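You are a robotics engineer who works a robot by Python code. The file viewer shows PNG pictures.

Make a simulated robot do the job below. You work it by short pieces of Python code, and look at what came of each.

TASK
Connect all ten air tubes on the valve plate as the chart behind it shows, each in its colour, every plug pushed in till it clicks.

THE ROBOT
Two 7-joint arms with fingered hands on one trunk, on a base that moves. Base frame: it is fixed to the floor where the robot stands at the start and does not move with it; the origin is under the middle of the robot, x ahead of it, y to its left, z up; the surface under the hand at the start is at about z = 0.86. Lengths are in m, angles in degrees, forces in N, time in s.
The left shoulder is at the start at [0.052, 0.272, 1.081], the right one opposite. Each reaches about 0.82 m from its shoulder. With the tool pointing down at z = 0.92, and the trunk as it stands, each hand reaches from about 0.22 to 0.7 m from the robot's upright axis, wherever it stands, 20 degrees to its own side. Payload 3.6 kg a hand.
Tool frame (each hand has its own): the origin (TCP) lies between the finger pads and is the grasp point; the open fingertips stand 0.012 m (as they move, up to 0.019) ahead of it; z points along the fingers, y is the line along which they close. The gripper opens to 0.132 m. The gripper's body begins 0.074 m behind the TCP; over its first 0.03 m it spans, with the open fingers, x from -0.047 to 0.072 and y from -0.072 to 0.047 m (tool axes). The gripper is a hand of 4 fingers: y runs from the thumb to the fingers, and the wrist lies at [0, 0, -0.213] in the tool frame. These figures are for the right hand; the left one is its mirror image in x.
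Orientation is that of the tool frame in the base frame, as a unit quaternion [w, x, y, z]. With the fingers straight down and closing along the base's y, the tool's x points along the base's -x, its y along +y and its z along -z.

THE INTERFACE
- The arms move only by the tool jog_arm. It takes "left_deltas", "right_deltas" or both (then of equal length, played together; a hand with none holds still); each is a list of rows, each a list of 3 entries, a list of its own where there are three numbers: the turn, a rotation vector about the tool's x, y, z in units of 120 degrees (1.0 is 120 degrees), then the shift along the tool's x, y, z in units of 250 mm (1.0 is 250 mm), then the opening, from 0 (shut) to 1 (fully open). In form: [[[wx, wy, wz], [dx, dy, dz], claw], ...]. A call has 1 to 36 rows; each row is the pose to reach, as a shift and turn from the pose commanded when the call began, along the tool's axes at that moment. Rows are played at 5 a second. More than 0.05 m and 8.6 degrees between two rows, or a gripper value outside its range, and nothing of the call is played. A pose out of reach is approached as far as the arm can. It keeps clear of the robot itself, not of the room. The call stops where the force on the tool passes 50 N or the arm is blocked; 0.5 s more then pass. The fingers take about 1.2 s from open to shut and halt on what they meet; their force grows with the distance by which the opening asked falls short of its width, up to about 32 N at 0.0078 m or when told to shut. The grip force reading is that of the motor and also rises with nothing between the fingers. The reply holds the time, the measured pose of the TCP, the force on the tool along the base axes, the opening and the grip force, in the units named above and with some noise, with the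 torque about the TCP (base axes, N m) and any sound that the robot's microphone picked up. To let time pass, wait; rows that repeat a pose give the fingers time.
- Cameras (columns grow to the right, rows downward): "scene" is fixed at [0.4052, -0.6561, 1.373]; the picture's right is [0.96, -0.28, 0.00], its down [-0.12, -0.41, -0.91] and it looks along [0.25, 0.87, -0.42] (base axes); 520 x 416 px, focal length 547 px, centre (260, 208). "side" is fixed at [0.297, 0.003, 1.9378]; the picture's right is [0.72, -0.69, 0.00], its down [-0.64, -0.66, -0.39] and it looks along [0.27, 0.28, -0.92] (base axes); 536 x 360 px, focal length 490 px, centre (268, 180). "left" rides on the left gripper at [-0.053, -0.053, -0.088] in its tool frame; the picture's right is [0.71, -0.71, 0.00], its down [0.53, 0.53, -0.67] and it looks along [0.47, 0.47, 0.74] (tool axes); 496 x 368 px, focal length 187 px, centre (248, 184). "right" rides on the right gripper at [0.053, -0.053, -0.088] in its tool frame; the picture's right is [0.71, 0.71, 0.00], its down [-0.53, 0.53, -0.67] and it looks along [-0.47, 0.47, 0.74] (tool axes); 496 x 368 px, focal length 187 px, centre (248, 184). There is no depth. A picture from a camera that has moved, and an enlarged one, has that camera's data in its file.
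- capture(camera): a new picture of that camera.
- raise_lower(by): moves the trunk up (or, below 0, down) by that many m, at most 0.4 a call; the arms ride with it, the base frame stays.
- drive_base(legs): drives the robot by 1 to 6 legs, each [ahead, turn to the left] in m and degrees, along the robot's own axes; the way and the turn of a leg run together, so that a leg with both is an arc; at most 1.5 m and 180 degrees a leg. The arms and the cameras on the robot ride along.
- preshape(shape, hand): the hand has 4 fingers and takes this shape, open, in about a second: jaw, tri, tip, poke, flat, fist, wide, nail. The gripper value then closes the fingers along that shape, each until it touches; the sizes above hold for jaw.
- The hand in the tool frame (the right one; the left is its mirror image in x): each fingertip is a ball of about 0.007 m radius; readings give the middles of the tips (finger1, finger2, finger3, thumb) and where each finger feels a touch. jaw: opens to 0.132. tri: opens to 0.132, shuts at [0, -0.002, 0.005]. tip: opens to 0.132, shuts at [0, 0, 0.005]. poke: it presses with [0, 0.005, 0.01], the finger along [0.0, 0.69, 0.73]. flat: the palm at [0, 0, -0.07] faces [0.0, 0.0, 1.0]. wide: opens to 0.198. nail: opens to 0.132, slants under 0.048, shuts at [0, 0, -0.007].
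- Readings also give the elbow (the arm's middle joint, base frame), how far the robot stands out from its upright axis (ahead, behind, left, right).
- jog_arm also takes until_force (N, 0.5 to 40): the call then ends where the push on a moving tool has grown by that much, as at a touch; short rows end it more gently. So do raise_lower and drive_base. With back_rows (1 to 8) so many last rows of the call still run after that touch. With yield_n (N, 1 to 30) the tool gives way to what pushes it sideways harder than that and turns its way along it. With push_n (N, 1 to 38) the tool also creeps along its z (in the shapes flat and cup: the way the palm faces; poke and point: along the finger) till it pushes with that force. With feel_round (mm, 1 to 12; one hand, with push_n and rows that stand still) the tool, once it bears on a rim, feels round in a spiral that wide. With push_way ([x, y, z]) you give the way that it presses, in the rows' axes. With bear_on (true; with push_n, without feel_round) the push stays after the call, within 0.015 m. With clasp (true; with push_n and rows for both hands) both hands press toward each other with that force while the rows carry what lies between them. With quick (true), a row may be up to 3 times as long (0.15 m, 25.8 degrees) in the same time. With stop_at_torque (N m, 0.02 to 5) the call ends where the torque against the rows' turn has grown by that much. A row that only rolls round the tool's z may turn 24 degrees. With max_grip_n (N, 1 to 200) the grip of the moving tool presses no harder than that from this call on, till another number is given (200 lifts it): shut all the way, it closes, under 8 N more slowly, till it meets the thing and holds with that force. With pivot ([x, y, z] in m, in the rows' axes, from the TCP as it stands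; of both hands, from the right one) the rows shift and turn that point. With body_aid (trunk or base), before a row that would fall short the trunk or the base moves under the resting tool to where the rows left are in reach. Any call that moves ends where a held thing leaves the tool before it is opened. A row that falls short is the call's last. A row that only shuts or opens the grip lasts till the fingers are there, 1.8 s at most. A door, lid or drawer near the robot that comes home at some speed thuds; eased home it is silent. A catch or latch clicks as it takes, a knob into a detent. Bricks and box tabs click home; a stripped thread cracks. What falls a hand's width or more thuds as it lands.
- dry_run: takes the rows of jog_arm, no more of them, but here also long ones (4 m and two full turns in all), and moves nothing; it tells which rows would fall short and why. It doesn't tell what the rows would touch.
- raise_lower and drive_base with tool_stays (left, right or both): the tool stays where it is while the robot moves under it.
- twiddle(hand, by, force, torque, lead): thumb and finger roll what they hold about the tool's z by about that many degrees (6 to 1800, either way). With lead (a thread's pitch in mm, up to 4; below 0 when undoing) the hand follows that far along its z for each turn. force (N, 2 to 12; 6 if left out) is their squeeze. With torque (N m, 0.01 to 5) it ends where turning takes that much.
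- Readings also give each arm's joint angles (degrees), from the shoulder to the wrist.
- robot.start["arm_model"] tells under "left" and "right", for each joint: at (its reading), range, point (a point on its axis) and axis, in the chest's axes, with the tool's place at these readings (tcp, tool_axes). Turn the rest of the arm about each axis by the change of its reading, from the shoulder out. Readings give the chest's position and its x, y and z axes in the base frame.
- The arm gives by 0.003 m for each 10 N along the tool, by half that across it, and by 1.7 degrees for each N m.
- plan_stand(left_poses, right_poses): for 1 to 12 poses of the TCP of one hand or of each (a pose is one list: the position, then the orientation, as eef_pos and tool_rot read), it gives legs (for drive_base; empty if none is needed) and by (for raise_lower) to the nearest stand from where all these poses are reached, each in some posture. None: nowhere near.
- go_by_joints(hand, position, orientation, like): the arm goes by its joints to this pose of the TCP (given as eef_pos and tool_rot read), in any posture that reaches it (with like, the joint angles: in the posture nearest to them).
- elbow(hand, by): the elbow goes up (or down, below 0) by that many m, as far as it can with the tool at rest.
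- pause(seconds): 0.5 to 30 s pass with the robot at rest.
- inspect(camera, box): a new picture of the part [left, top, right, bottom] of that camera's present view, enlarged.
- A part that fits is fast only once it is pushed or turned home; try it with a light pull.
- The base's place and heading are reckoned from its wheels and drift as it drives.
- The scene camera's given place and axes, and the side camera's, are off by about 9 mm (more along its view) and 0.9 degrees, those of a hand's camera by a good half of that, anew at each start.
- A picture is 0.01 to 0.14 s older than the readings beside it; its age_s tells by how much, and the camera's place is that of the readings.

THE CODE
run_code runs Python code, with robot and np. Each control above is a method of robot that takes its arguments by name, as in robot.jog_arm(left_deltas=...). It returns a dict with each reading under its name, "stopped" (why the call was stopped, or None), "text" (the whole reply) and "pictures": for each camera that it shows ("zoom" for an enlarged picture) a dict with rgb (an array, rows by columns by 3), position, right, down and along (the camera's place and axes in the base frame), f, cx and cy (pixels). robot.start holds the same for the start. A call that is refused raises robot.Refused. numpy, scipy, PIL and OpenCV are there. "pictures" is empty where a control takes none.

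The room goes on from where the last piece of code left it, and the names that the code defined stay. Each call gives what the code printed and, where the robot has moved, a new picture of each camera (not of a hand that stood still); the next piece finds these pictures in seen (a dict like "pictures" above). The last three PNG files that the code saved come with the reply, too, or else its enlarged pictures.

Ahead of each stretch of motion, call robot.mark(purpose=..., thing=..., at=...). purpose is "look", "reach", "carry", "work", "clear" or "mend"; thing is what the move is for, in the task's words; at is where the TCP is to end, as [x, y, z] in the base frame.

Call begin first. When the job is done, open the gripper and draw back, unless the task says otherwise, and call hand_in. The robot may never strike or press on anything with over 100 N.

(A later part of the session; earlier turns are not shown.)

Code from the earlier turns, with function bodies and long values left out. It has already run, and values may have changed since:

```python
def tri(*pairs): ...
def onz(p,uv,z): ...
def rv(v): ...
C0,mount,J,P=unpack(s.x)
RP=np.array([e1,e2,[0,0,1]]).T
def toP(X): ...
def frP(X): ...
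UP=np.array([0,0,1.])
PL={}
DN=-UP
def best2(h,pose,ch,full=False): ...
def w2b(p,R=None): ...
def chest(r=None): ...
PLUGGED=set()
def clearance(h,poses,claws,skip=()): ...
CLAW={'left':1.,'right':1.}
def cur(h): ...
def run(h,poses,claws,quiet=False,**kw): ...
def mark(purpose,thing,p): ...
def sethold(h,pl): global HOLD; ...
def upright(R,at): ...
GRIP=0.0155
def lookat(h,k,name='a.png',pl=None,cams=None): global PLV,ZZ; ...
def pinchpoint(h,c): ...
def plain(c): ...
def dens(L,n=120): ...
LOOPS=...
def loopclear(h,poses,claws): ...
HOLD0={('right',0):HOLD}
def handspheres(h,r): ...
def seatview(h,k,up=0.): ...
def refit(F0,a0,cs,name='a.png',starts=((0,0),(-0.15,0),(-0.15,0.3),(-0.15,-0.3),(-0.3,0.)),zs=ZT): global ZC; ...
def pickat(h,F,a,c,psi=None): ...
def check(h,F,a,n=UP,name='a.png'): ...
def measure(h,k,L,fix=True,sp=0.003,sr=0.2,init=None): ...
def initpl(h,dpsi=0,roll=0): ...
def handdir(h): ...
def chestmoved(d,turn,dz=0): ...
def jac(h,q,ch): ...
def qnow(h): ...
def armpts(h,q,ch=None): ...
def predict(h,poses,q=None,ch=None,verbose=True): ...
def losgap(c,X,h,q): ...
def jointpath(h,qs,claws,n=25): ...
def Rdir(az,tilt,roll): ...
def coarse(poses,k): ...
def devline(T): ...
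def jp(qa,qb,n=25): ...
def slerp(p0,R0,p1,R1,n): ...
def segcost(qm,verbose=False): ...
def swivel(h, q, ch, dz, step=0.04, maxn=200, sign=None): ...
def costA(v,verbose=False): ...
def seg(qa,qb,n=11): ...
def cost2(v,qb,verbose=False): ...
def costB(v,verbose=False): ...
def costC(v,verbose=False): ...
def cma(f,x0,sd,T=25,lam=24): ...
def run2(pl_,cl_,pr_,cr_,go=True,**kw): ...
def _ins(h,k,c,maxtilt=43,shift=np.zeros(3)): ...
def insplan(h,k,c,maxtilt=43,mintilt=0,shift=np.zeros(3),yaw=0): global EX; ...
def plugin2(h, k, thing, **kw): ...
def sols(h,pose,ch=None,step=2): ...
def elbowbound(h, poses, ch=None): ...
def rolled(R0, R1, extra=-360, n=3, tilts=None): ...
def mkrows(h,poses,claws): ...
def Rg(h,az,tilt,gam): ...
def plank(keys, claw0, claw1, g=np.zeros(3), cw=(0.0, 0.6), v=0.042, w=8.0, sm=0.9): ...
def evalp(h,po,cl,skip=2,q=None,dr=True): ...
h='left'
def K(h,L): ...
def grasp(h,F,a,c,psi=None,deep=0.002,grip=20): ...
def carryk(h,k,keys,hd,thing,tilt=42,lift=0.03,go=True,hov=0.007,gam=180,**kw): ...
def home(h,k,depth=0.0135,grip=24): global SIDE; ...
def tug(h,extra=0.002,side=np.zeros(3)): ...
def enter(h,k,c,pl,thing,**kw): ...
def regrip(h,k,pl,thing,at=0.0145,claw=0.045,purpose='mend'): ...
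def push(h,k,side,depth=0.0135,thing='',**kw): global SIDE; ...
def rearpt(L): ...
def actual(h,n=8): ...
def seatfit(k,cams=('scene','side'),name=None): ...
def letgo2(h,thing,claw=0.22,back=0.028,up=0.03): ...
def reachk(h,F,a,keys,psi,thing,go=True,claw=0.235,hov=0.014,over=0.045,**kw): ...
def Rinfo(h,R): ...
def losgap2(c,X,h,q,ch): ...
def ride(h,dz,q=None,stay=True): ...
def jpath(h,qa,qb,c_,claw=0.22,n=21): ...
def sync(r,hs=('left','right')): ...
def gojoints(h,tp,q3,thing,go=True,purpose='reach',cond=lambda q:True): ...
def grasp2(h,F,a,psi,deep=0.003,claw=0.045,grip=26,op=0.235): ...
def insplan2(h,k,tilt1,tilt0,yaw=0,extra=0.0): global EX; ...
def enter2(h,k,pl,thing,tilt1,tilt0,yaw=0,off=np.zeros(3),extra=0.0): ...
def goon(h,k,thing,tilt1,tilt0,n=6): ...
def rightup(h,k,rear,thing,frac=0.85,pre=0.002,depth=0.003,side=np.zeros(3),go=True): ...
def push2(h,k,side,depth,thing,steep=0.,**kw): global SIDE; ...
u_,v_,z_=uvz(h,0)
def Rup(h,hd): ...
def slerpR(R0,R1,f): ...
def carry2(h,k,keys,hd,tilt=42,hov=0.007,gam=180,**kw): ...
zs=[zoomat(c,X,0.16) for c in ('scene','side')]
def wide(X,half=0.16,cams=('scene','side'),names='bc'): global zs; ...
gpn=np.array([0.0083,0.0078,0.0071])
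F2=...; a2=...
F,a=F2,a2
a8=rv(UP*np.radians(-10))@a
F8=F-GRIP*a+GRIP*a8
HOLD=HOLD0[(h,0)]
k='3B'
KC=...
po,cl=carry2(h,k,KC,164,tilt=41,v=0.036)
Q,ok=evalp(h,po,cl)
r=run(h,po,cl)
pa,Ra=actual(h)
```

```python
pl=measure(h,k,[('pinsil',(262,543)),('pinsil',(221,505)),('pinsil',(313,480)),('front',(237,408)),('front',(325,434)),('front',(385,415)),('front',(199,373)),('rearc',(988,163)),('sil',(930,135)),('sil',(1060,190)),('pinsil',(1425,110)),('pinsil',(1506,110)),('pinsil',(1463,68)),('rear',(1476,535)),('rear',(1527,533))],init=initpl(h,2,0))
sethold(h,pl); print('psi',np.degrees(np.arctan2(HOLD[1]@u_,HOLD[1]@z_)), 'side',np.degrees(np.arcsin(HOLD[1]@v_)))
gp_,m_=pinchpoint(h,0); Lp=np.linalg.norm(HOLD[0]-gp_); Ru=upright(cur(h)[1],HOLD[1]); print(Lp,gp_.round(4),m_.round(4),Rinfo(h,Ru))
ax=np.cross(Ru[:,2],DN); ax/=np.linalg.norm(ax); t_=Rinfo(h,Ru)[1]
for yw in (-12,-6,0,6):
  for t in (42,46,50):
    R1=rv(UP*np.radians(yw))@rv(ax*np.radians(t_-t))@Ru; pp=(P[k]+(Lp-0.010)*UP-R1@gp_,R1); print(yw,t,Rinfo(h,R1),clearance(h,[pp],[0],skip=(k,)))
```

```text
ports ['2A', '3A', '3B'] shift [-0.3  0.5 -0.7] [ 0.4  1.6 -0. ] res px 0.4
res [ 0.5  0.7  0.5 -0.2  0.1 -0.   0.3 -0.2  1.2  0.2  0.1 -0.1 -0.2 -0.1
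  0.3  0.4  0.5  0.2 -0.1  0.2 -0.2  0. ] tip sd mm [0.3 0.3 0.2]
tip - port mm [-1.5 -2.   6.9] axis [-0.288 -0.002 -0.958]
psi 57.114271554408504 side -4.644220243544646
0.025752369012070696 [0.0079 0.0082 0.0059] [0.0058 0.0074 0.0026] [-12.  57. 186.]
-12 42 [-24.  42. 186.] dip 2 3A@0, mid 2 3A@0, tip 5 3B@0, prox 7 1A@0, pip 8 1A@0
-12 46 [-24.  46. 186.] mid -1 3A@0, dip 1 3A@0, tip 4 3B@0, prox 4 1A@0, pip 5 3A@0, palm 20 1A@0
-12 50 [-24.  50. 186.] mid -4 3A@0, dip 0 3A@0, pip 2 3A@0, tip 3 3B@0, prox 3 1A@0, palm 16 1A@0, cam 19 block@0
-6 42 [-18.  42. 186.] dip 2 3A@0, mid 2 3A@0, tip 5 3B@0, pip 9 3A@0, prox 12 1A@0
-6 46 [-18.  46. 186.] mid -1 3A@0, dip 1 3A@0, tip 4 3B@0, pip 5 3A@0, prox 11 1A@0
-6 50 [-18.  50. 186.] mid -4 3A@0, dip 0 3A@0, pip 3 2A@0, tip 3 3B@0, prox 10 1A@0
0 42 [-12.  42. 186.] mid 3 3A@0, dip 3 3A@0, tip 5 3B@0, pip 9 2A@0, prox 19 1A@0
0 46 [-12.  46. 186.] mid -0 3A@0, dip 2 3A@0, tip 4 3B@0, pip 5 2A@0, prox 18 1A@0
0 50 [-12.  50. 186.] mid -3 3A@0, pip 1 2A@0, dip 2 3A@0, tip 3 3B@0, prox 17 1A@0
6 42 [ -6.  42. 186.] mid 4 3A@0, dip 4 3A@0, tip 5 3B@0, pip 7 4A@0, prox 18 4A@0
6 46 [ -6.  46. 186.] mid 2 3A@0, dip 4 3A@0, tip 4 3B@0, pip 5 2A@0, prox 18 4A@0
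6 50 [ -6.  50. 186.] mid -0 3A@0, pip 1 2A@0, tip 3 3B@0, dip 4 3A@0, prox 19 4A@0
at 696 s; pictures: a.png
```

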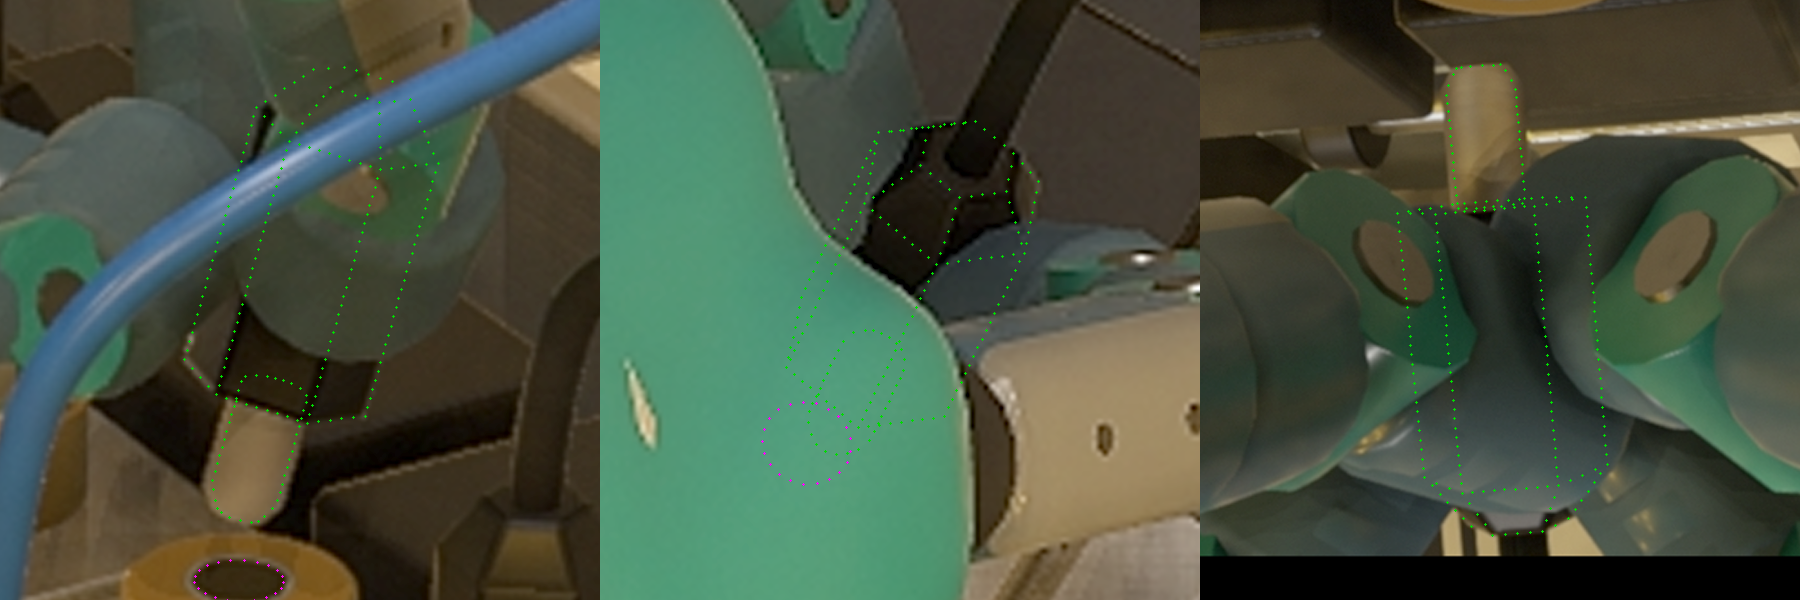

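```python
r=enter2(h,k,pl,'black tube plug into VALVE 3B',48,51,yaw=7); pa,Ra=actual(h); print('actual-cmd',((pa-cur(h)[0])@RP*1000).round(1))
```

```text
lever 0.0258 hand tilt 57.2 left to the hole 9.2
13 seated: mid 1 3A@13, pip 3 4A@4, tip 4 3B@13, dip 4 3A@13, prox 16 4A@7 | 4A loop 7 pip@10, 4B loop 18 mid@13, 2B loop 4 pip@0 | every row is in reach
t 701.7 stop None | F [3.9 0.5 5. ] w 0.0199 grip 25.7 | q [65.8, 25.9, -98.0, 88.5, 13.2, -65.3, 56.7] elbow [-0.17  0.19  1.21]
   > left_touch: [-, [0.004, 0.0116, 0.008], [0.0114, 0.0039, 0.007], -]
   > left joints allow a turn about the tool's z of: [280.0, -190.0]
   cmd-aim mm [-0.   0.2  0. ] read-cmd [ 1.2 -0.6  1. ]
F toward hand -3.8, sideways -0.8
actual-cmd [ 3.  -0.7 -0.1]
at 705 s; pictures: scene, left, side, a.png
```

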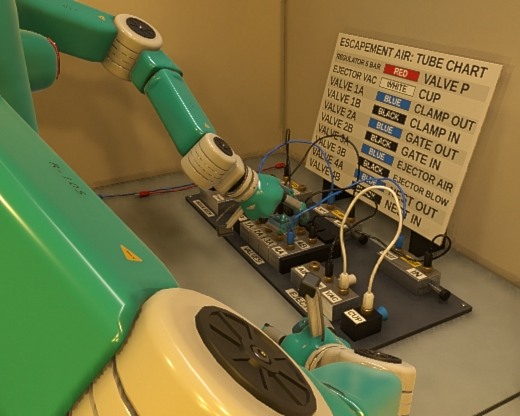

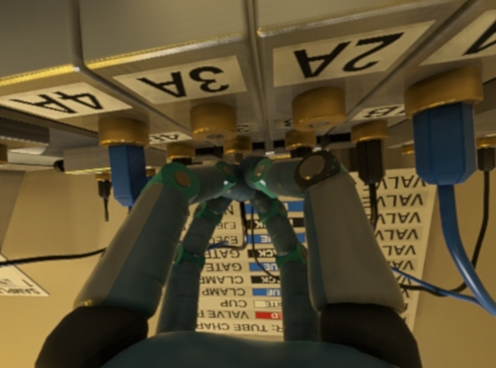

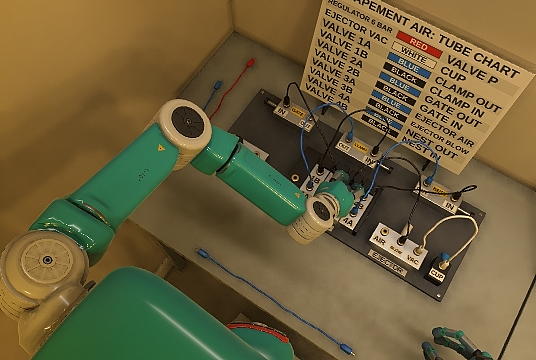

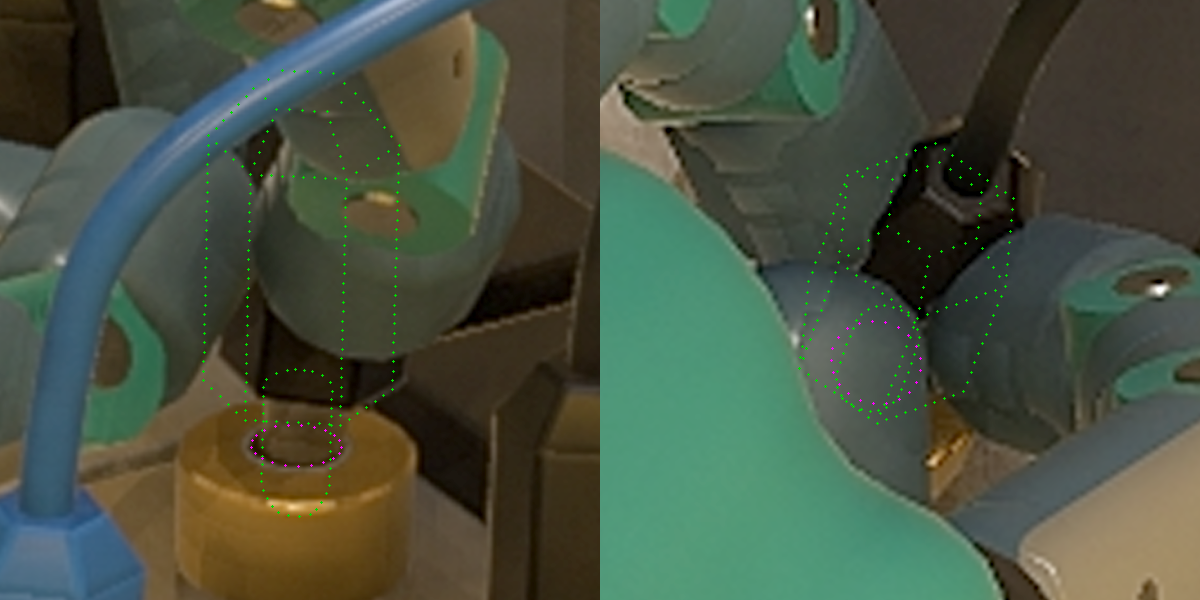

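```python
CLAW[h]=0; r=push2(h,k,0.0008*handdir(h),0.0125,'black tube plug into VALVE 3B',0,max_grip_n=200); seatview(h,k)
```

```text
t 707.4 stop None | F [ 3.5  0.3 11.9] w 0.0172 grip 31.9 | q [64.7, 25.3, -98.1, 87.2, 11.6, -64.9, 57.2] elbow [-0.17  0.18  1.21]
   > left_touch: [-, [0.0029, 0.0118, 0.0084], [0.011, 0.0026, 0.0071], -]
   > left joints allow a turn about the tool's z of: [280.0, -190.0]
   > heard: snap
   cmd-aim mm [-0.2 -0.1 -0.1] read-cmd [2.2 0.1 6.2]
   tips [[0.0155, -0.0004, -0.0158], [-0.0002, 0.0142, 0.003], [0.0124, 0.0002, 0.0024], [0.0, 0.0001, -0.0039]] F toward hand -3.5
at 709 s; pictures: scene, left, side, a.png
```

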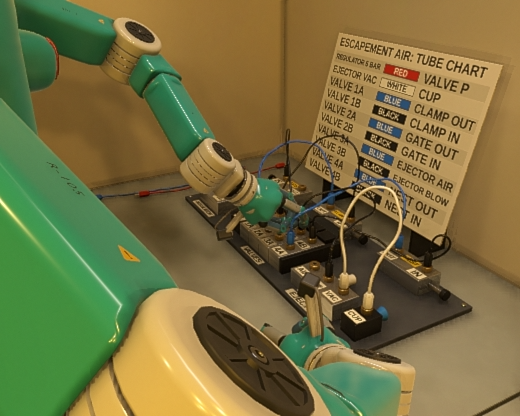

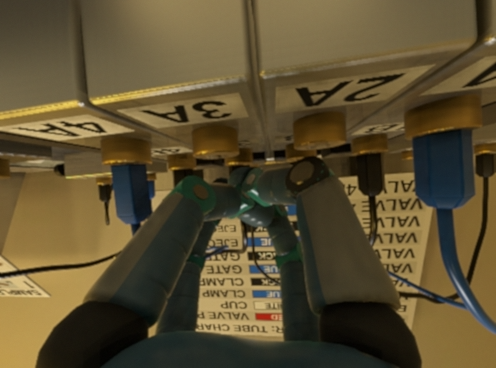

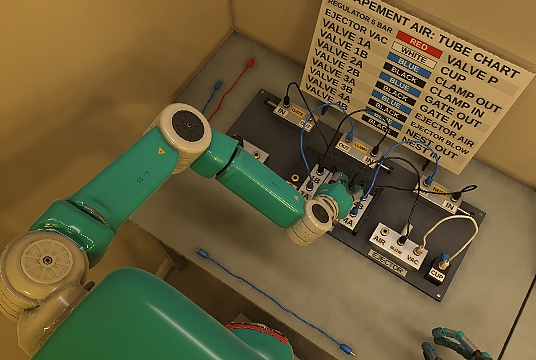

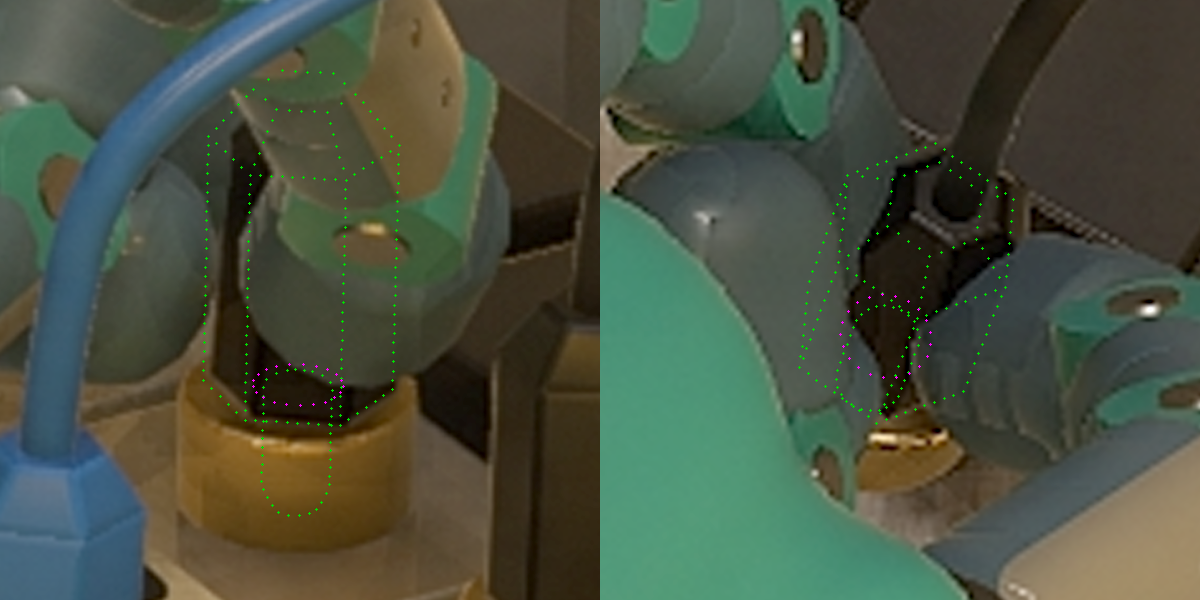

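```python
PLUGGED.add('3B'); r=letgo2(h,'black tube at VALVE 3B',claw=0.2,back=0.04,up=0.05); print(r['left_fingertips']); seatfit('3B',name='a.png')
wide(frP((0.0,0.33,0.866)),0.22)
```

```text
t 711.4 stop None | F [ 0.3 -0.4 -0.8] w 0.026 grip 0.1 | q [67.9, 30.6, -96.8, 103.8, 14.9, -75.6, 57.8] elbow [-0.16  0.21  1.24]
   > left joints allow a turn about the tool's z of: [150.0, -190.0]
   cmd-aim mm [-0.  -0.1  0.1] read-cmd [0.2 0.5 0.9]
[[-0.0194, 0.0002, 0.006], [-0.0001, 0.0199, 0.0048], [0.0206, 0.0002, 0.0046], [0.0, -0.02, 0.0063]]
3B height mm 0.23 lean deg [ 0.  -2.7] off [0.53 0.22] score 0.41
at 711 s; pictures: scene, left, side, a.png, b.png, c.png
```

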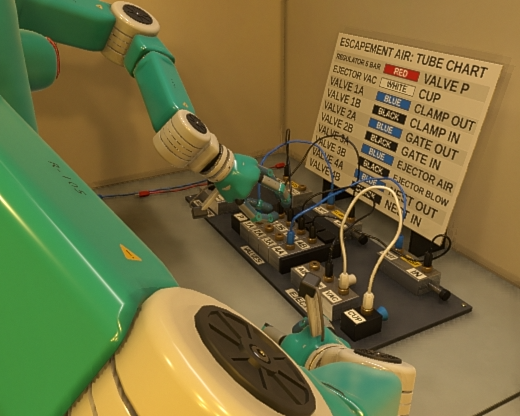

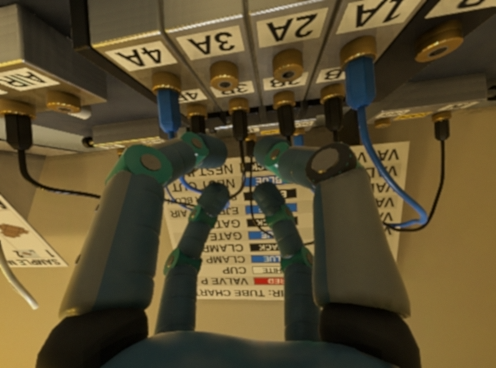

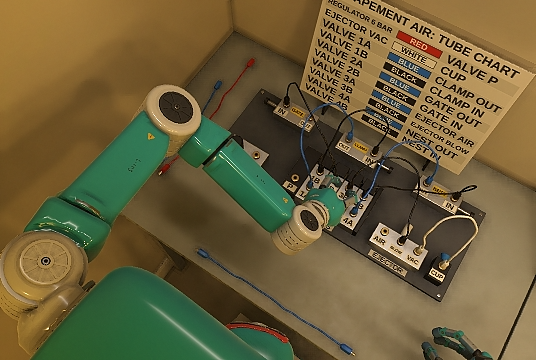

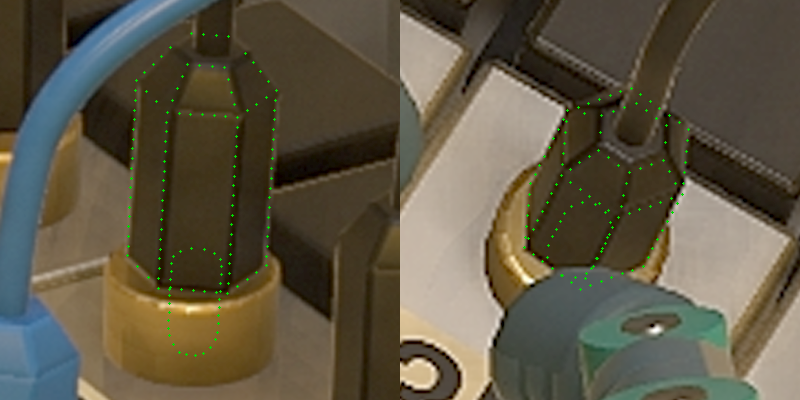

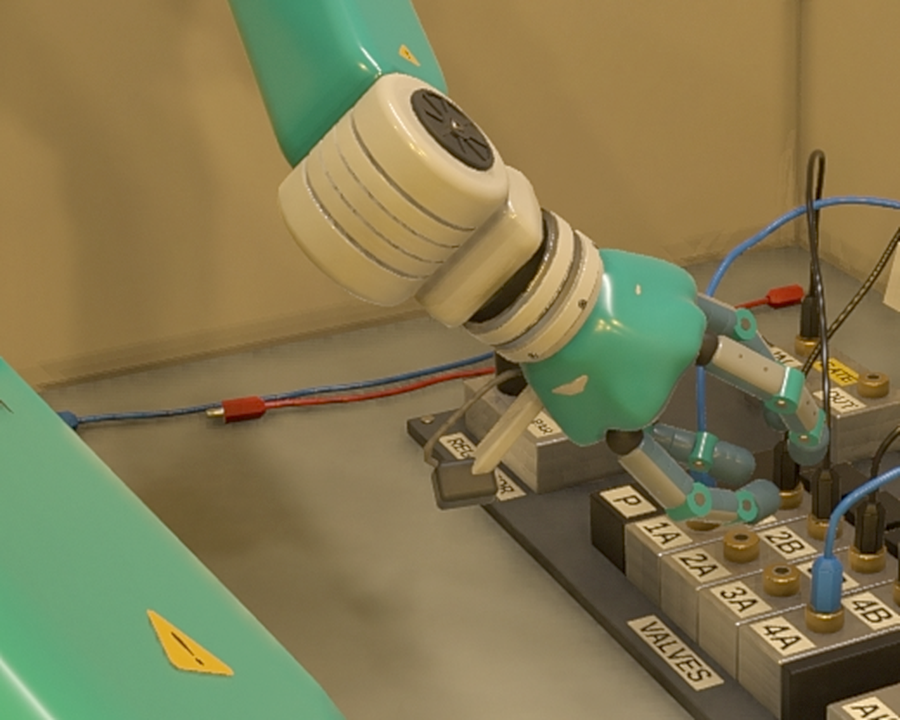

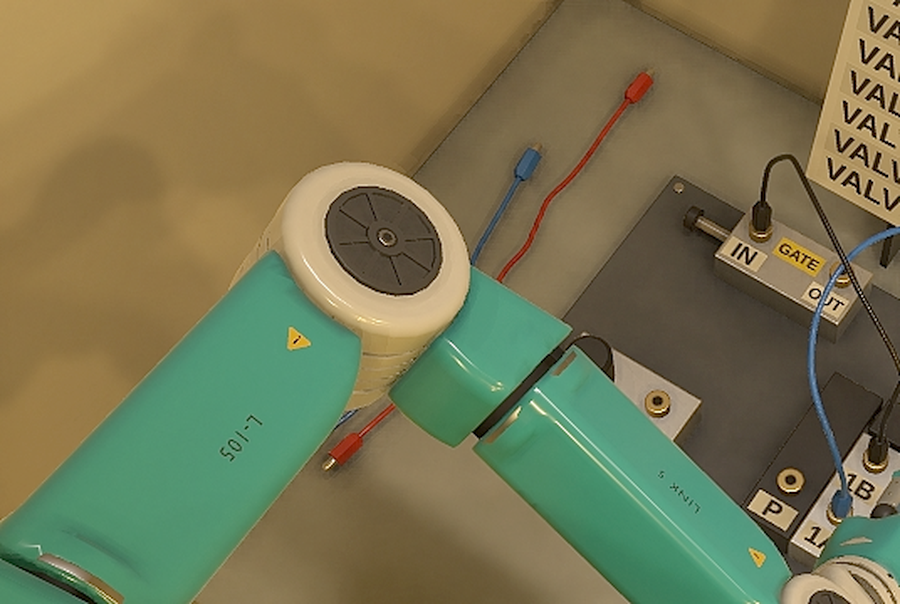

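```python
wide(frP((0.08,0.03,0.99)),0.13)
F,a,n=refit(*PL['L2f'],('side',))
```

```text
front [0.1382 0.3544 0.8663] yaw 10.4 pitch -2.2 roll -1.6 score 0.337
at 711 s; pictures: b.png, c.png, a.png
```

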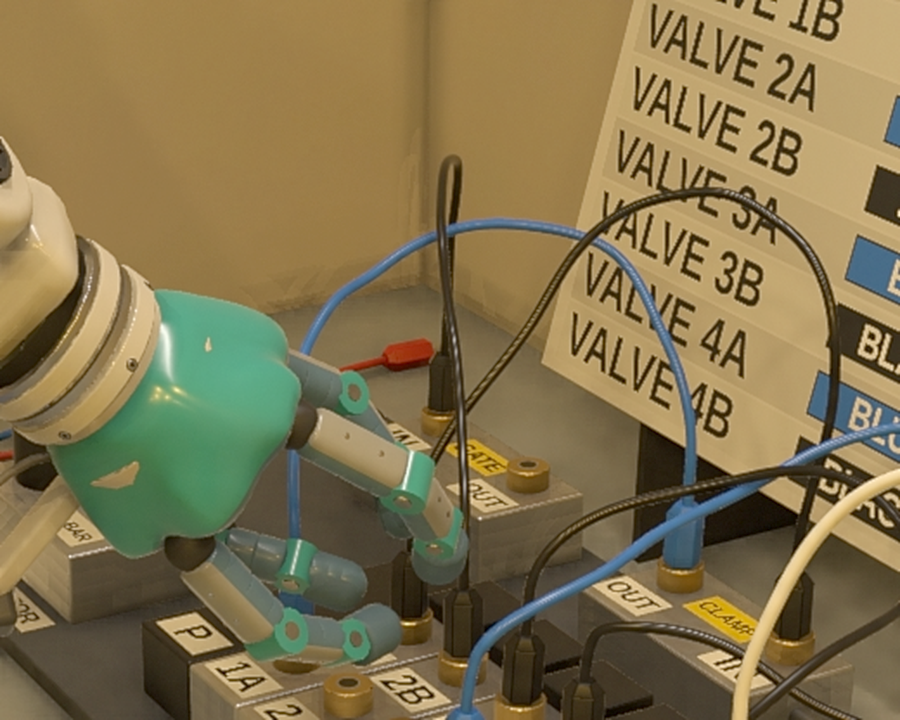

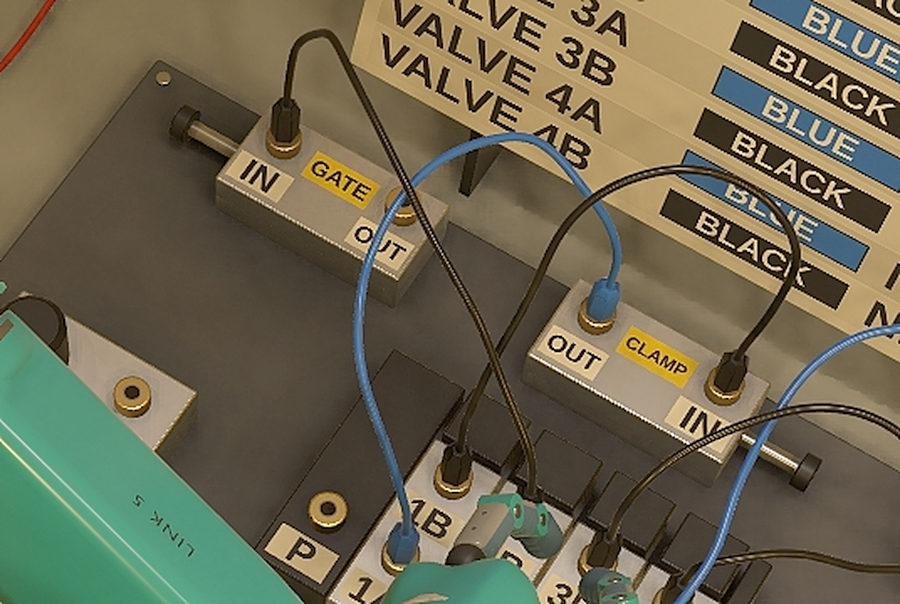

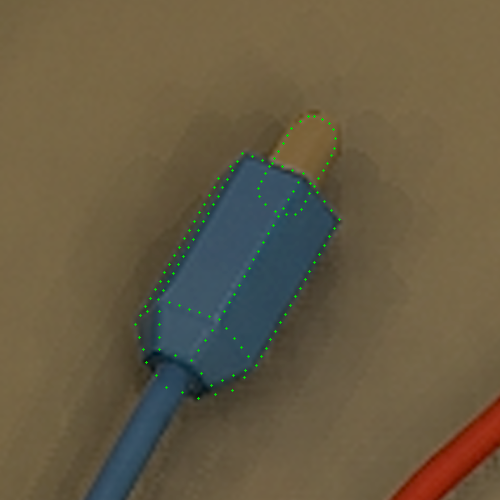

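```python
def curvez(A,B,za=None,zb=None):
    za=za or zs[0]; zb=zb or zs[1]; A=dens(np.array(A,float)*za['k'],24); B=dens(np.array(B,float)*zb['k'],100); T=[[tri((za,a_),(zb,b_)) for b_ in B] for a_ in A]; E=np.array([[t[1] for t in row] for row in T])
    E=E+0.003*np.abs(np.linspace(0,1,24)[:,None]-np.linspace(0,1,100)[None]); D=E.copy()
    for i in range(1,24): D[i]+=np.minimum.accumulate(D[i-1])
    j=D[-1].argmin(); out=[T[-1][j][0]]
    for i in range(22,-1,-1): j=D[i][:j+1].argmin(); out.append(T[i][j][0])
    return np.array(out[::-1])
L1A=curvez([(295,590),(293,500),(295,420),(305,350),(335,298),(390,262),(445,232),(500,224),(560,230),(610,250),(650,305),(680,380),(692,450),(685,510)],[(407,527),(392,465),(368,400),(358,330),(365,270),(390,215),(425,172),(470,143),(515,135),(550,152),(585,190),(612,235),(612,282)])
L2B=curvez([(463,590),(463,480),(458,370),(445,280),(441,200),(450,158),(456,200),(448,280),(441,355)],[(533,490),(520,430),(480,330),(420,215),(370,105),(335,40),(305,40),(290,70),(287,100)])
print(toP(L1A).round(3).tolist()); print(toP(L2B).round(3).tolist())
```

```text
[[0.003, 0.002, 0.928], [0.0, 0.001, 0.943], [0.002, 0.006, 0.955], [0.007, 0.013, 0.967], [0.011, 0.02, 0.978], [0.019, 0.033, 0.986], [0.026, 0.041, 0.996], [0.038, 0.052, 1.004], [0.051, 0.059, 1.011], [0.067, 0.065, 1.014], [0.082, 0.067, 1.019], [0.097, 0.067, 1.024], [0.112, 0.065, 1.025], [0.124, 0.06, 1.025], [0.137, 0.053, 1.023], [0.148, 0.046, 1.019], [0.154, 0.033, 1.014], [0.158, 0.023, 1.005], [0.161, 0.016, 0.993], [0.16, 0.004, 0.983], [0.157, -0.008, 0.974], [0.16, -0.009, 0.959], [0.158, -0.012, 0.945], [0.158, -0.013, 0.931]]
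[[0.047, -0.037, 0.933], [0.048, -0.034, 0.942], [0.051, -0.029, 0.95], [0.053, -0.025, 0.959], [0.056, -0.02, 0.967], [0.06, -0.013, 0.973], [0.063, -0.005, 0.98], [0.069, 0.004, 0.986], [0.073, 0.012, 0.994], [0.075, 0.019, 1.001], [0.08, 0.029, 1.007], [0.084, 0.04, 1.014], [0.09, 0.052, 1.019], [0.097, 0.064, 1.025], [0.104, 0.076, 1.031], [0.115, 0.093, 1.035], [0.131, 0.115, 1.033], [0.15, 0.144, 1.011], [0.156, 0.153, 0.996], [0.158, 0.157, 0.983], [0.157, 0.16, 0.97], [0.157, 0.162, 0.958], [0.156, 0.161, 0.946], [0.158, 0.164, 0.933]]
at 711 s; pictures: none, as the robot has not moved
```

```python
LOOPS['1A']=L1A; LOOPS['2B']=L2B; PL['L2f']=(F,a)
print(toP(cur(h)[0]).round(3),Rinfo(h,cur(h)[1]))
pp=pickat(h,F,a,0,45); print(clearance(h,[pp],[0.235]),elbowbound(h,[pp,(pp[0]+0.014*UP,pp[1])]).round(3))
KR=[(-0.055,-0.065,0.99,-8,30,170),(-0.075,0.01,1.015,20,8,150),(-0.025,0.125,1.015,100,5,190),(0.07,0.245,1.0,20,6,62),(0.118,0.33,0.935,10,28,12)]
po,cl=plank([cur(h)]+K(h,KR)+[(pp[0]+0.03*UP,slerpR(pp[1],Rg(h,10,28,0),0.3)),(pp[0]+0.014*UP,pp[1])],CLAW[h],0.235,w=8.5); Q,ok=evalp(h,po,cl,0); print(np.degrees(Q[::3]).round().astype(int)); print(elbowbound(h,po)[:,0].round(3))
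```

```text
[-0.007 -0.07   0.968] [ -5.  48. 186.]
tip 0 table@0, dip 2 table@0, mid 8 table@0, pip 14 table@0 [[0.345 1.086]
 [0.353 1.085]]
32 rows, step [0.023 8.114] tip 14 table@31, dip 16 table@31 | loops clear
   model: end q [27, 40, -21, 58, 30, -35, 160] elbow [-0.3   0.32  1.13] maxY 0.342 minZ 1.126 margin 12 minq2 31 err 0.1 other arm 0.34 forearm-loop 0.184 2B
   elbow bound Y 0.359@28 | every row is in reach
[[ 67  31 -95 105  18 -76  58]
 [ 65  35 -83 111  38 -81  60]
 [ 60  38 -72 111  50 -89  70]
 [ 56  41 -62 109  60 -95  82]
 [ 52  46 -55 103  64 -97  91]
 [ 50  49 -50  94  66 -96  99]
 [ 48  51 -45  84  64 -92 108]
 [ 47  50 -41  72  62 -86 117]
 [ 41  50 -35  68  56 -73 130]
 [ 35  47 -30  63  47 -58 145]
 [ 28  42 -23  58  33 -38 159]]
[0.229 0.231 0.235 0.238 0.243 0.248 0.254 0.261 0.27  0.28  0.291 0.301
 0.31  0.318 0.325 0.331 0.336 0.34  0.342 0.344 0.344 0.344 0.347 0.352
 0.356 0.359 0.359 0.359 0.359 0.359 0.356 0.353]
at 711 s; pictures: scene, side
```

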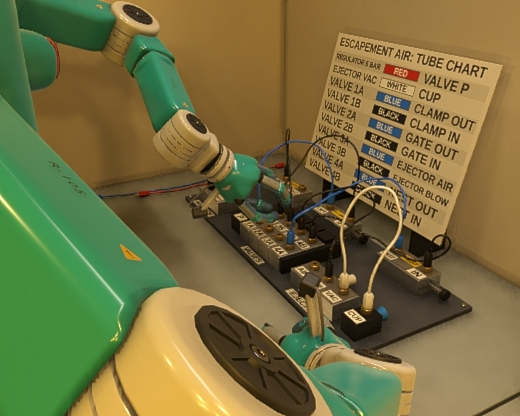

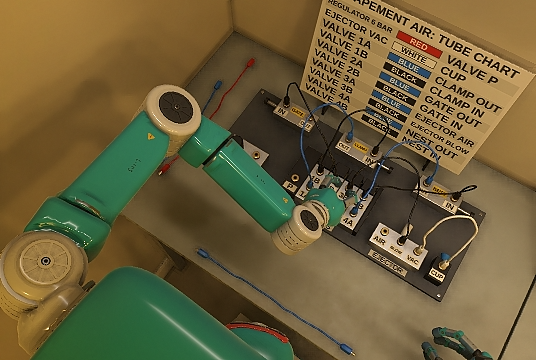

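```python
for dz in (0.03,0.045):
    ch=chestmoved(0,0,dz); p,R=cur(h)
    KR=[(-0.06,-0.055,1.01,-8,28,168),(-0.07,0.02,1.015,20,8,148),(-0.015,0.13,1.01,100,6,188),(0.075,0.245,0.99,20,5,60),(0.118,0.33,0.93,10,28,12)]
    po,cl=plank([(p+dz*UP,R)]+K(h,KR)+[(pp[0]+0.03*UP,slerpR(pp[1],Rg(h,10,28,0),0.3)),(pp[0]+0.014*UP,pp[1])],CLAW[h],0.235,w=8.5)
    Q=predict(h,po+[(pp[0]-0.005*UP,pp[1])],None,ch); print(len(po),elbowbound(h,po,ch)[:,0].round(3)[10:],clearance(h,po,cl),loopclear(h,po,cl))
    predict('right',[cur('right')]*4,None,ch)
print([l for l in r['text'].split('\n') if 'trunk' in l])
```

```text
model: end q [30, 35, -22, 43, 33, -25, 153] elbow [-0.28  0.29  1.15] maxY 0.326 minZ 1.149 margin 16 minq2 31 err 0.1 other arm 0.34 forearm-loop 0.174 2B
32 [0.29  0.298 0.305 0.31  0.315 0.319 0.323 0.326 0.328 0.329 0.328 0.327
 0.33  0.336 0.34  0.343 0.344 0.344 0.343 0.342 0.337 0.334] tip 14 table@31, dip 16 table@31 loops clear
   model: end q [23, 60, -62, 89, 145, -41, 23] elbow [-0.4  -0.67  1.21] maxY -0.671 minZ 1.205 margin 15 minq2 60 err 0.0 other arm 0.35 forearm-loop 0.273 white
   model: end q [32, 33, -23, 36, 36, -21, 149] elbow [-0.27  0.28  1.16] maxY 0.319 minZ 1.163 margin 19 minq2 31 err 0.1 other arm 0.34 forearm-loop 0.174 2B
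32 [0.288 0.296 0.302 0.307 0.312 0.316 0.32  0.323 0.325 0.325 0.324 0.323
 0.325 0.33  0.334 0.336 0.337 0.336 0.334 0.331 0.326 0.321] tip 14 table@31, dip 16 table@31 loops clear
   model: end q [22, 58, -62, 86, 145, -42, 21] elbow [-0.4  -0.66  1.21] maxY -0.664 minZ 1.211 margin 14 minq2 58 err 0.1 other arm 0.35 forearm-loop 0.273 white
['trunk travel left (down, up): [-0.604, 0.072]']
at 711 s; pictures: none, as the robot has not moved
```

```python
mark('reach','blue tube for VALVE 2A - GATE OUT',pp[0]); r=robot.raise_lower(by=0.042,tool_stays='right'); sync(r); print(toP(armpts(h,qnow(h))[0]).round(3))
po,cl=plank([cur(h)]+K(h,KR)+[(pp[0]+0.03*UP,slerpR(pp[1],Rg(h,10,28,0),0.3)),(pp[0]+0.014*UP,pp[1])],CLAW[h],0.235,w=8.5); Q,ok=evalp(h,po,cl,0)
if ok and elbowbound(h,po)[:,0].max()<0.345:
    r=run(h,po,cl); pa,Ra=actual(h); print('actual-cmd',((pa-cur(h)[0])@RP*1000).round(1)); F2,a2=check(h,F,a)
```

```text
t 712.8 stop None | F [-0.5  0.3 -0.4] w 0.026 grip 0.1 | q [39.9, 25.7, -65.0, 103.2, 0.3, -79.7, 25.7] elbow [-0.25  0.22  1.16]
t 712.8 stop None | F [ 0.8 -0.3  0.2] w 0.0293 grip 0.1 | q [25.0, 59.8, -66.4, 86.7, 150.0, -40.2, 18.7] elbow [-0.39 -0.67  1.22]
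[-0.456  0.147  1.373]
32 rows, step [0.022 8.124] tip 14 table@31, dip 16 table@31 | loops clear
   model: end q [29, 19, 22, 46, 17, -35, 121] elbow [-0.28  0.23  1.13] maxY 0.244 minZ 1.129 margin 1 minq2 19 err 0.0 other arm 0.35 forearm-loop 0.174 2B
   elbow bound Y 0.338@26 | every row is in reach
t 719.7 stop None | F [ 0.4  0.7 -0.6] w 0.0297 grip 0.1 | q [27.2, 27.5, -0.1, 45.9, 24.4, -31.3, 138.7] elbow [-0.29  0.27  1.14]
   > left joints allow a turn about the tool's z of: [360.0, -140.0]
   cmd-aim mm [0.3 0.2 0.2] read-cmd [-0.3 -1.1 -1. ]
actual-cmd [ 1.3 -0.9 -0.3]
   moved mm [-1.9  1.2  0. ] deg -1.5 score 0.33
at 720 s; pictures: scene, left, side, a.png
```

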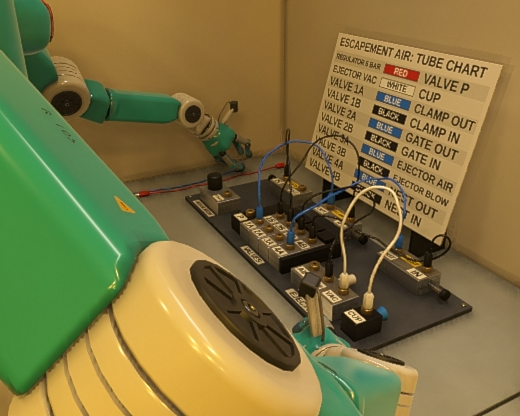

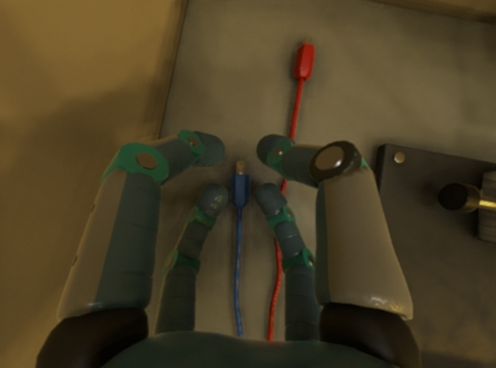

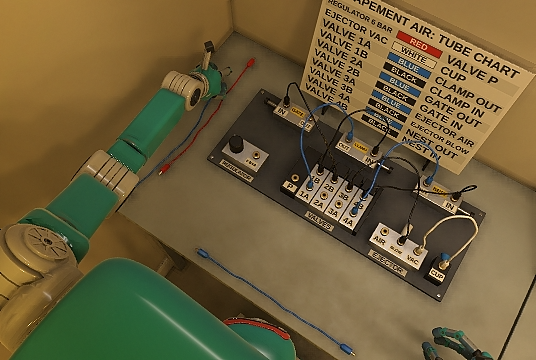

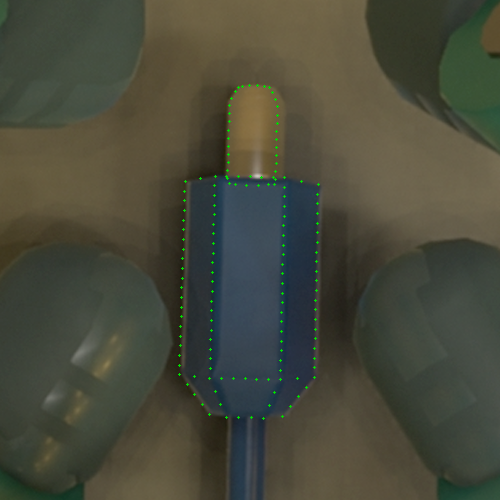

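```python
F,a=F2,a2; c=plain(h); G=F-GRIP*a; lat=np.cross(a,UP)
for uv in ((292,130),(284,185),(277,250),(274,300),(270,338)):
    X=onz(c,np.array(uv,float),0.8625); print('along %.1f right %.1f'%((X-G)@a*1000,(X-G)@lat*1000))
for psi in (45,49):
  for cw in (0.235,0.2):
    p_,R_=pickat(h,F,a,0,psi); S,nm=handspheres(h,0.007+0.066*cw); W_=p_+S[:,:3]@R_.T
    print(psi,cw,[(n_,round(float((w-G)@a*1000)),round(float((w-G)@lat*1000)),round(float((w[2]-0.86-s[3])*1000))) for w,n_,s in zip(W_,nm,S) if (w-G)@lat>0.003 and w[2]<0.89])
```

```text
along 51.4 right 39.0
along 8.9 right 33.3
along -39.5 right 28.6
along -75.6 right 26.9
along -102.4 right 24.4
45 0.235 [('tip', 0, 16, 0), ('dip', -15, 25, 2), ('mid', -27, 29, 8), ('pip', -39, 33, 14), ('tip', 21, 16, 23)]
45 0.2 [('tip', 1, 14, 2), ('dip', -14, 23, 3), ('mid', -26, 28, 8), ('pip', -39, 32, 14), ('tip', 20, 14, 22)]
49 0.235 [('tip', 0, 16, 0), ('dip', -15, 25, 3), ('mid', -27, 29, 10), ('pip', -38, 33, 16), ('tip', 23, 16, 21)]
49 0.2 [('tip', 1, 14, 1), ('dip', -14, 23, 4), ('mid', -26, 28, 10), ('pip', -38, 32, 16), ('tip', 22, 14, 20)]
at 720 s; pictures: none, as the robot has not moved
```

```python
r=grasp2(h,F,a,46,deep=0.003,claw=0.05,grip=26,op=0.21); HOLD=HOLD0[(h,0)]; lookat(h,'2A',name='b.png')
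```

```text
t 731.7 stop None | F [-1.1 -1.4  3. ] w 0.0204 grip 26.1 | q [29.9, 27.8, -1.6, 37.8, 31.8, -27.6, 130.8] elbow [-0.28  0.27  1.15]
   > left_touch: [-, [0.0037, 0.0122, 0.0063], [0.0101, 0.0037, 0.0076], -]
   > left joints allow a turn about the tool's z of: [360.0, -130.0]
   cmd-aim mm [ 0.1  0.  -0.5] read-cmd [0.2 0.3 2.9]
   tips [[-0.0023, -0.0001, -0.0031], [-0.0003, 0.0141, 0.0026], [0.0122, -0.001, 0.0024], [0.0, -0.0069, -0.0003]]
at 734 s; pictures: scene, left, side, a.png, b.png
```

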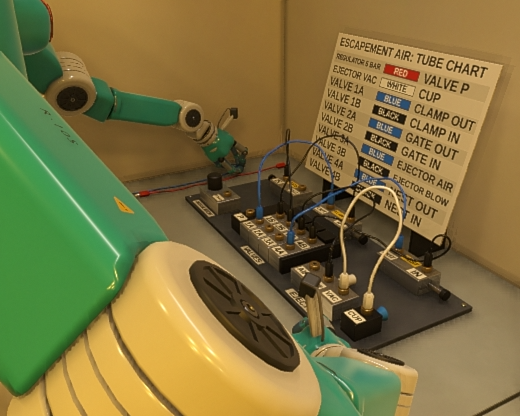

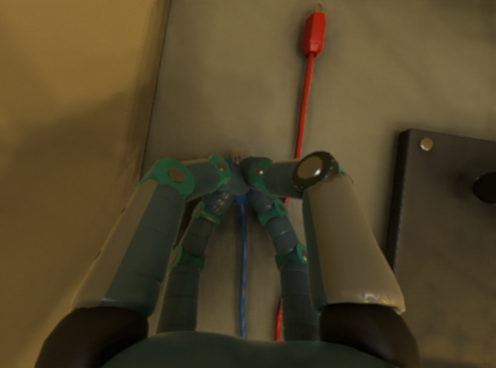

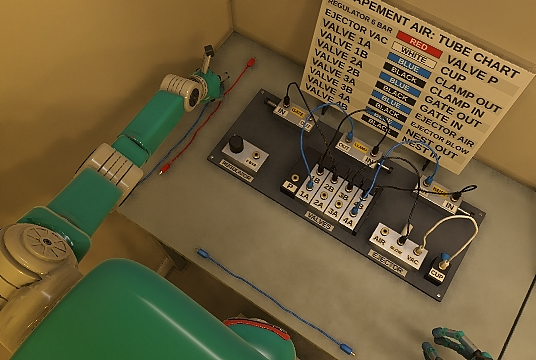

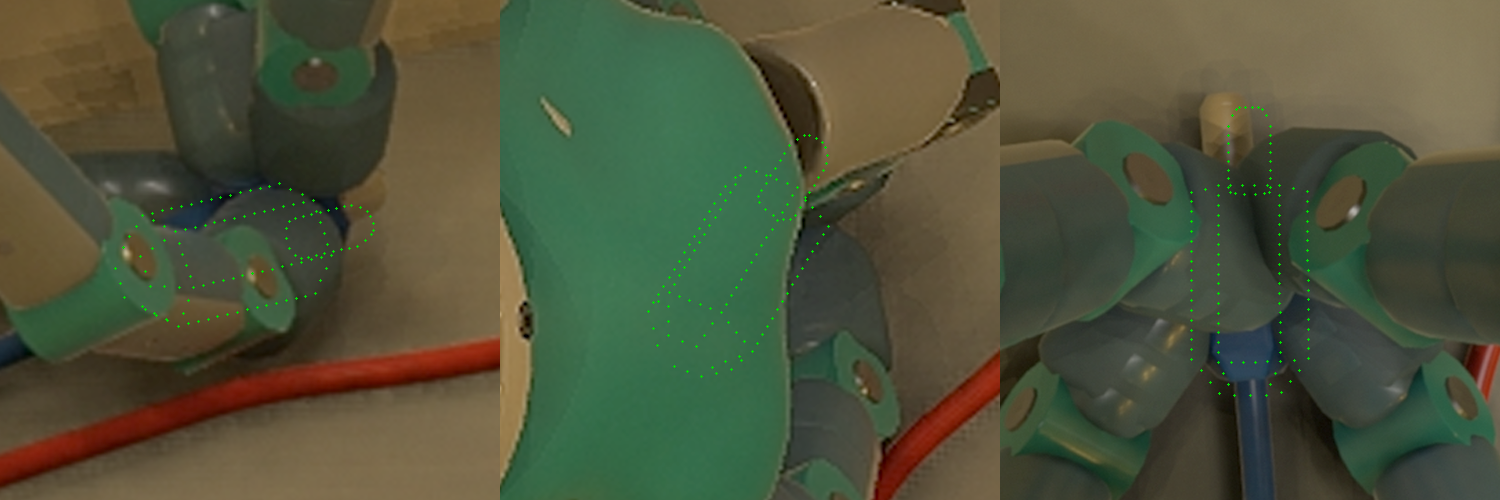

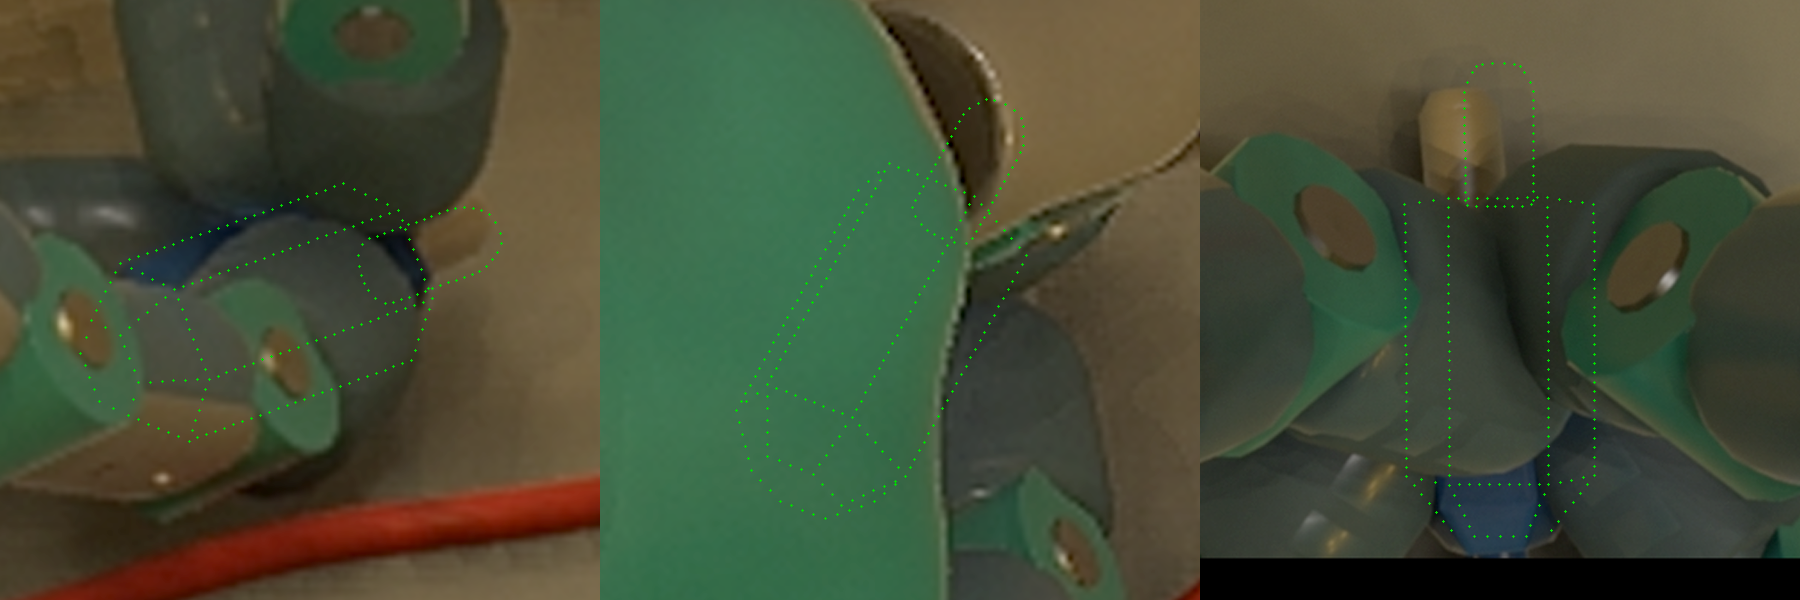

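```python
k='2A'
for kk,extra in (('2A',()),('3A',('2A',))):
  for e in extra: PLUGGED.add(e)
  for hd in (170,180,190,200):
    for t in (50,):
      R1=Rg(h,hd-180,t,180); pq=(P[kk]+0.0125*UP-R1@gpn,R1); print(kk,hd,t,clearance(h,[pq],[0],skip=(kk,)),'|',loopclear(h,[pq],[0]),'|',best2(h,w2b(*pq),chest()))
  for e in extra: PLUGGED.discard(e)
KC=[(0.138,0.355,0.90,9,42,0),(0.115,0.32,1.0,10,24,20),(0.045,0.24,1.06,90,4,145),(-0.045,0.13,1.05,110,7,215),(-0.085,0.02,1.0,5,8,145),(-0.045,-0.035,0.965,5,32,174)]
po,cl=carry2(h,k,KC,186,tilt=44,w=8.5); Q,ok=evalp(h,po,cl); print(np.degrees(Q[::3]).round().astype(int)); print(elbowbound(h,po)[:,0].round(3))
```

```text
2A 170 50 tip 3 2A@0, dip 4 block@0, mid 6 block@0, pip 14 block@0 | 1A loop 11 pip@0 | 50
2A 180 50 tip 3 2A@0, dip 4 block@0, mid 8 block@0, pip 19 block@0 | 1A loop 15 mid@0 | 44
2A 190 50 tip 3 2A@0, dip 4 block@0, mid 6 block@0, pip 14 block@0 | 1A loop 19 mid@0 | 37
2A 200 50 tip 3 2A@0, dip 4 block@0, mid 5 block@0, pip 9 block@0 | loops clear | 32
3A 170 50 tip 3 3A@0, dip 4 block@0, mid 6 block@0, pip 14 block@0 | 4A loop 20 dip@0 | 48
3A 180 50 tip 3 3A@0, dip 4 block@0, mid 8 block@0, pip 19 block@0 | 4A loop 15 mid@0 | 42
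3A 190 50 tip 3 3A@0, dip 4 block@0, mid 6 block@0, pip 14 block@0 | 4A loop 11 mid@0 | 35
3A 200 50 tip 3 3A@0, dip 4 block@0, mid 5 block@0, pip 9 block@0 | 4A loop 6 mid@0 | 31
32 rows, step [0.03  7.828] dip 17 1A@29, tip 18 2A@29 | 1A loop 19 mid@31
   model: end q [58, 26, -94, 92, 13, -76, 65] elbow [-0.19  0.2   1.22] maxY 0.318 minZ 1.139 margin 5 minq2 26 err 0.1 other arm 0.35 forearm-loop 0.171 1A
   elbow bound Y 0.374@5 | every row is in reach
[[  27   28    0   46   28  -34  134]
 [  27   33   -1   67   28  -65  132]
 [  32   38   -5   73   34  -86  120]
 [  38   41  -12   75   42 -100  107]
 [  42   43  -21   80   49 -109   96]
 [  42   44  -30   91   56 -110   88]
 [  44   45  -40  100   60 -107   80]
 [  46   44  -52  107   58  -98   73]
 [  51   41  -66  110   49  -89   67]
 [  57   35  -81  107   32  -83   63]
 [  59   28  -93   94   15  -77   65]]
[0.33  0.353 0.365 0.371 0.373 0.374 0.373 0.371 0.368 0.363 0.357 0.353
 0.351 0.35  0.349 0.347 0.344 0.34  0.334 0.328 0.321 0.314 0.305 0.293
 0.28  0.267 0.256 0.245 0.235 0.225 0.218 0.214]
at 736 s; pictures: scene, side
```

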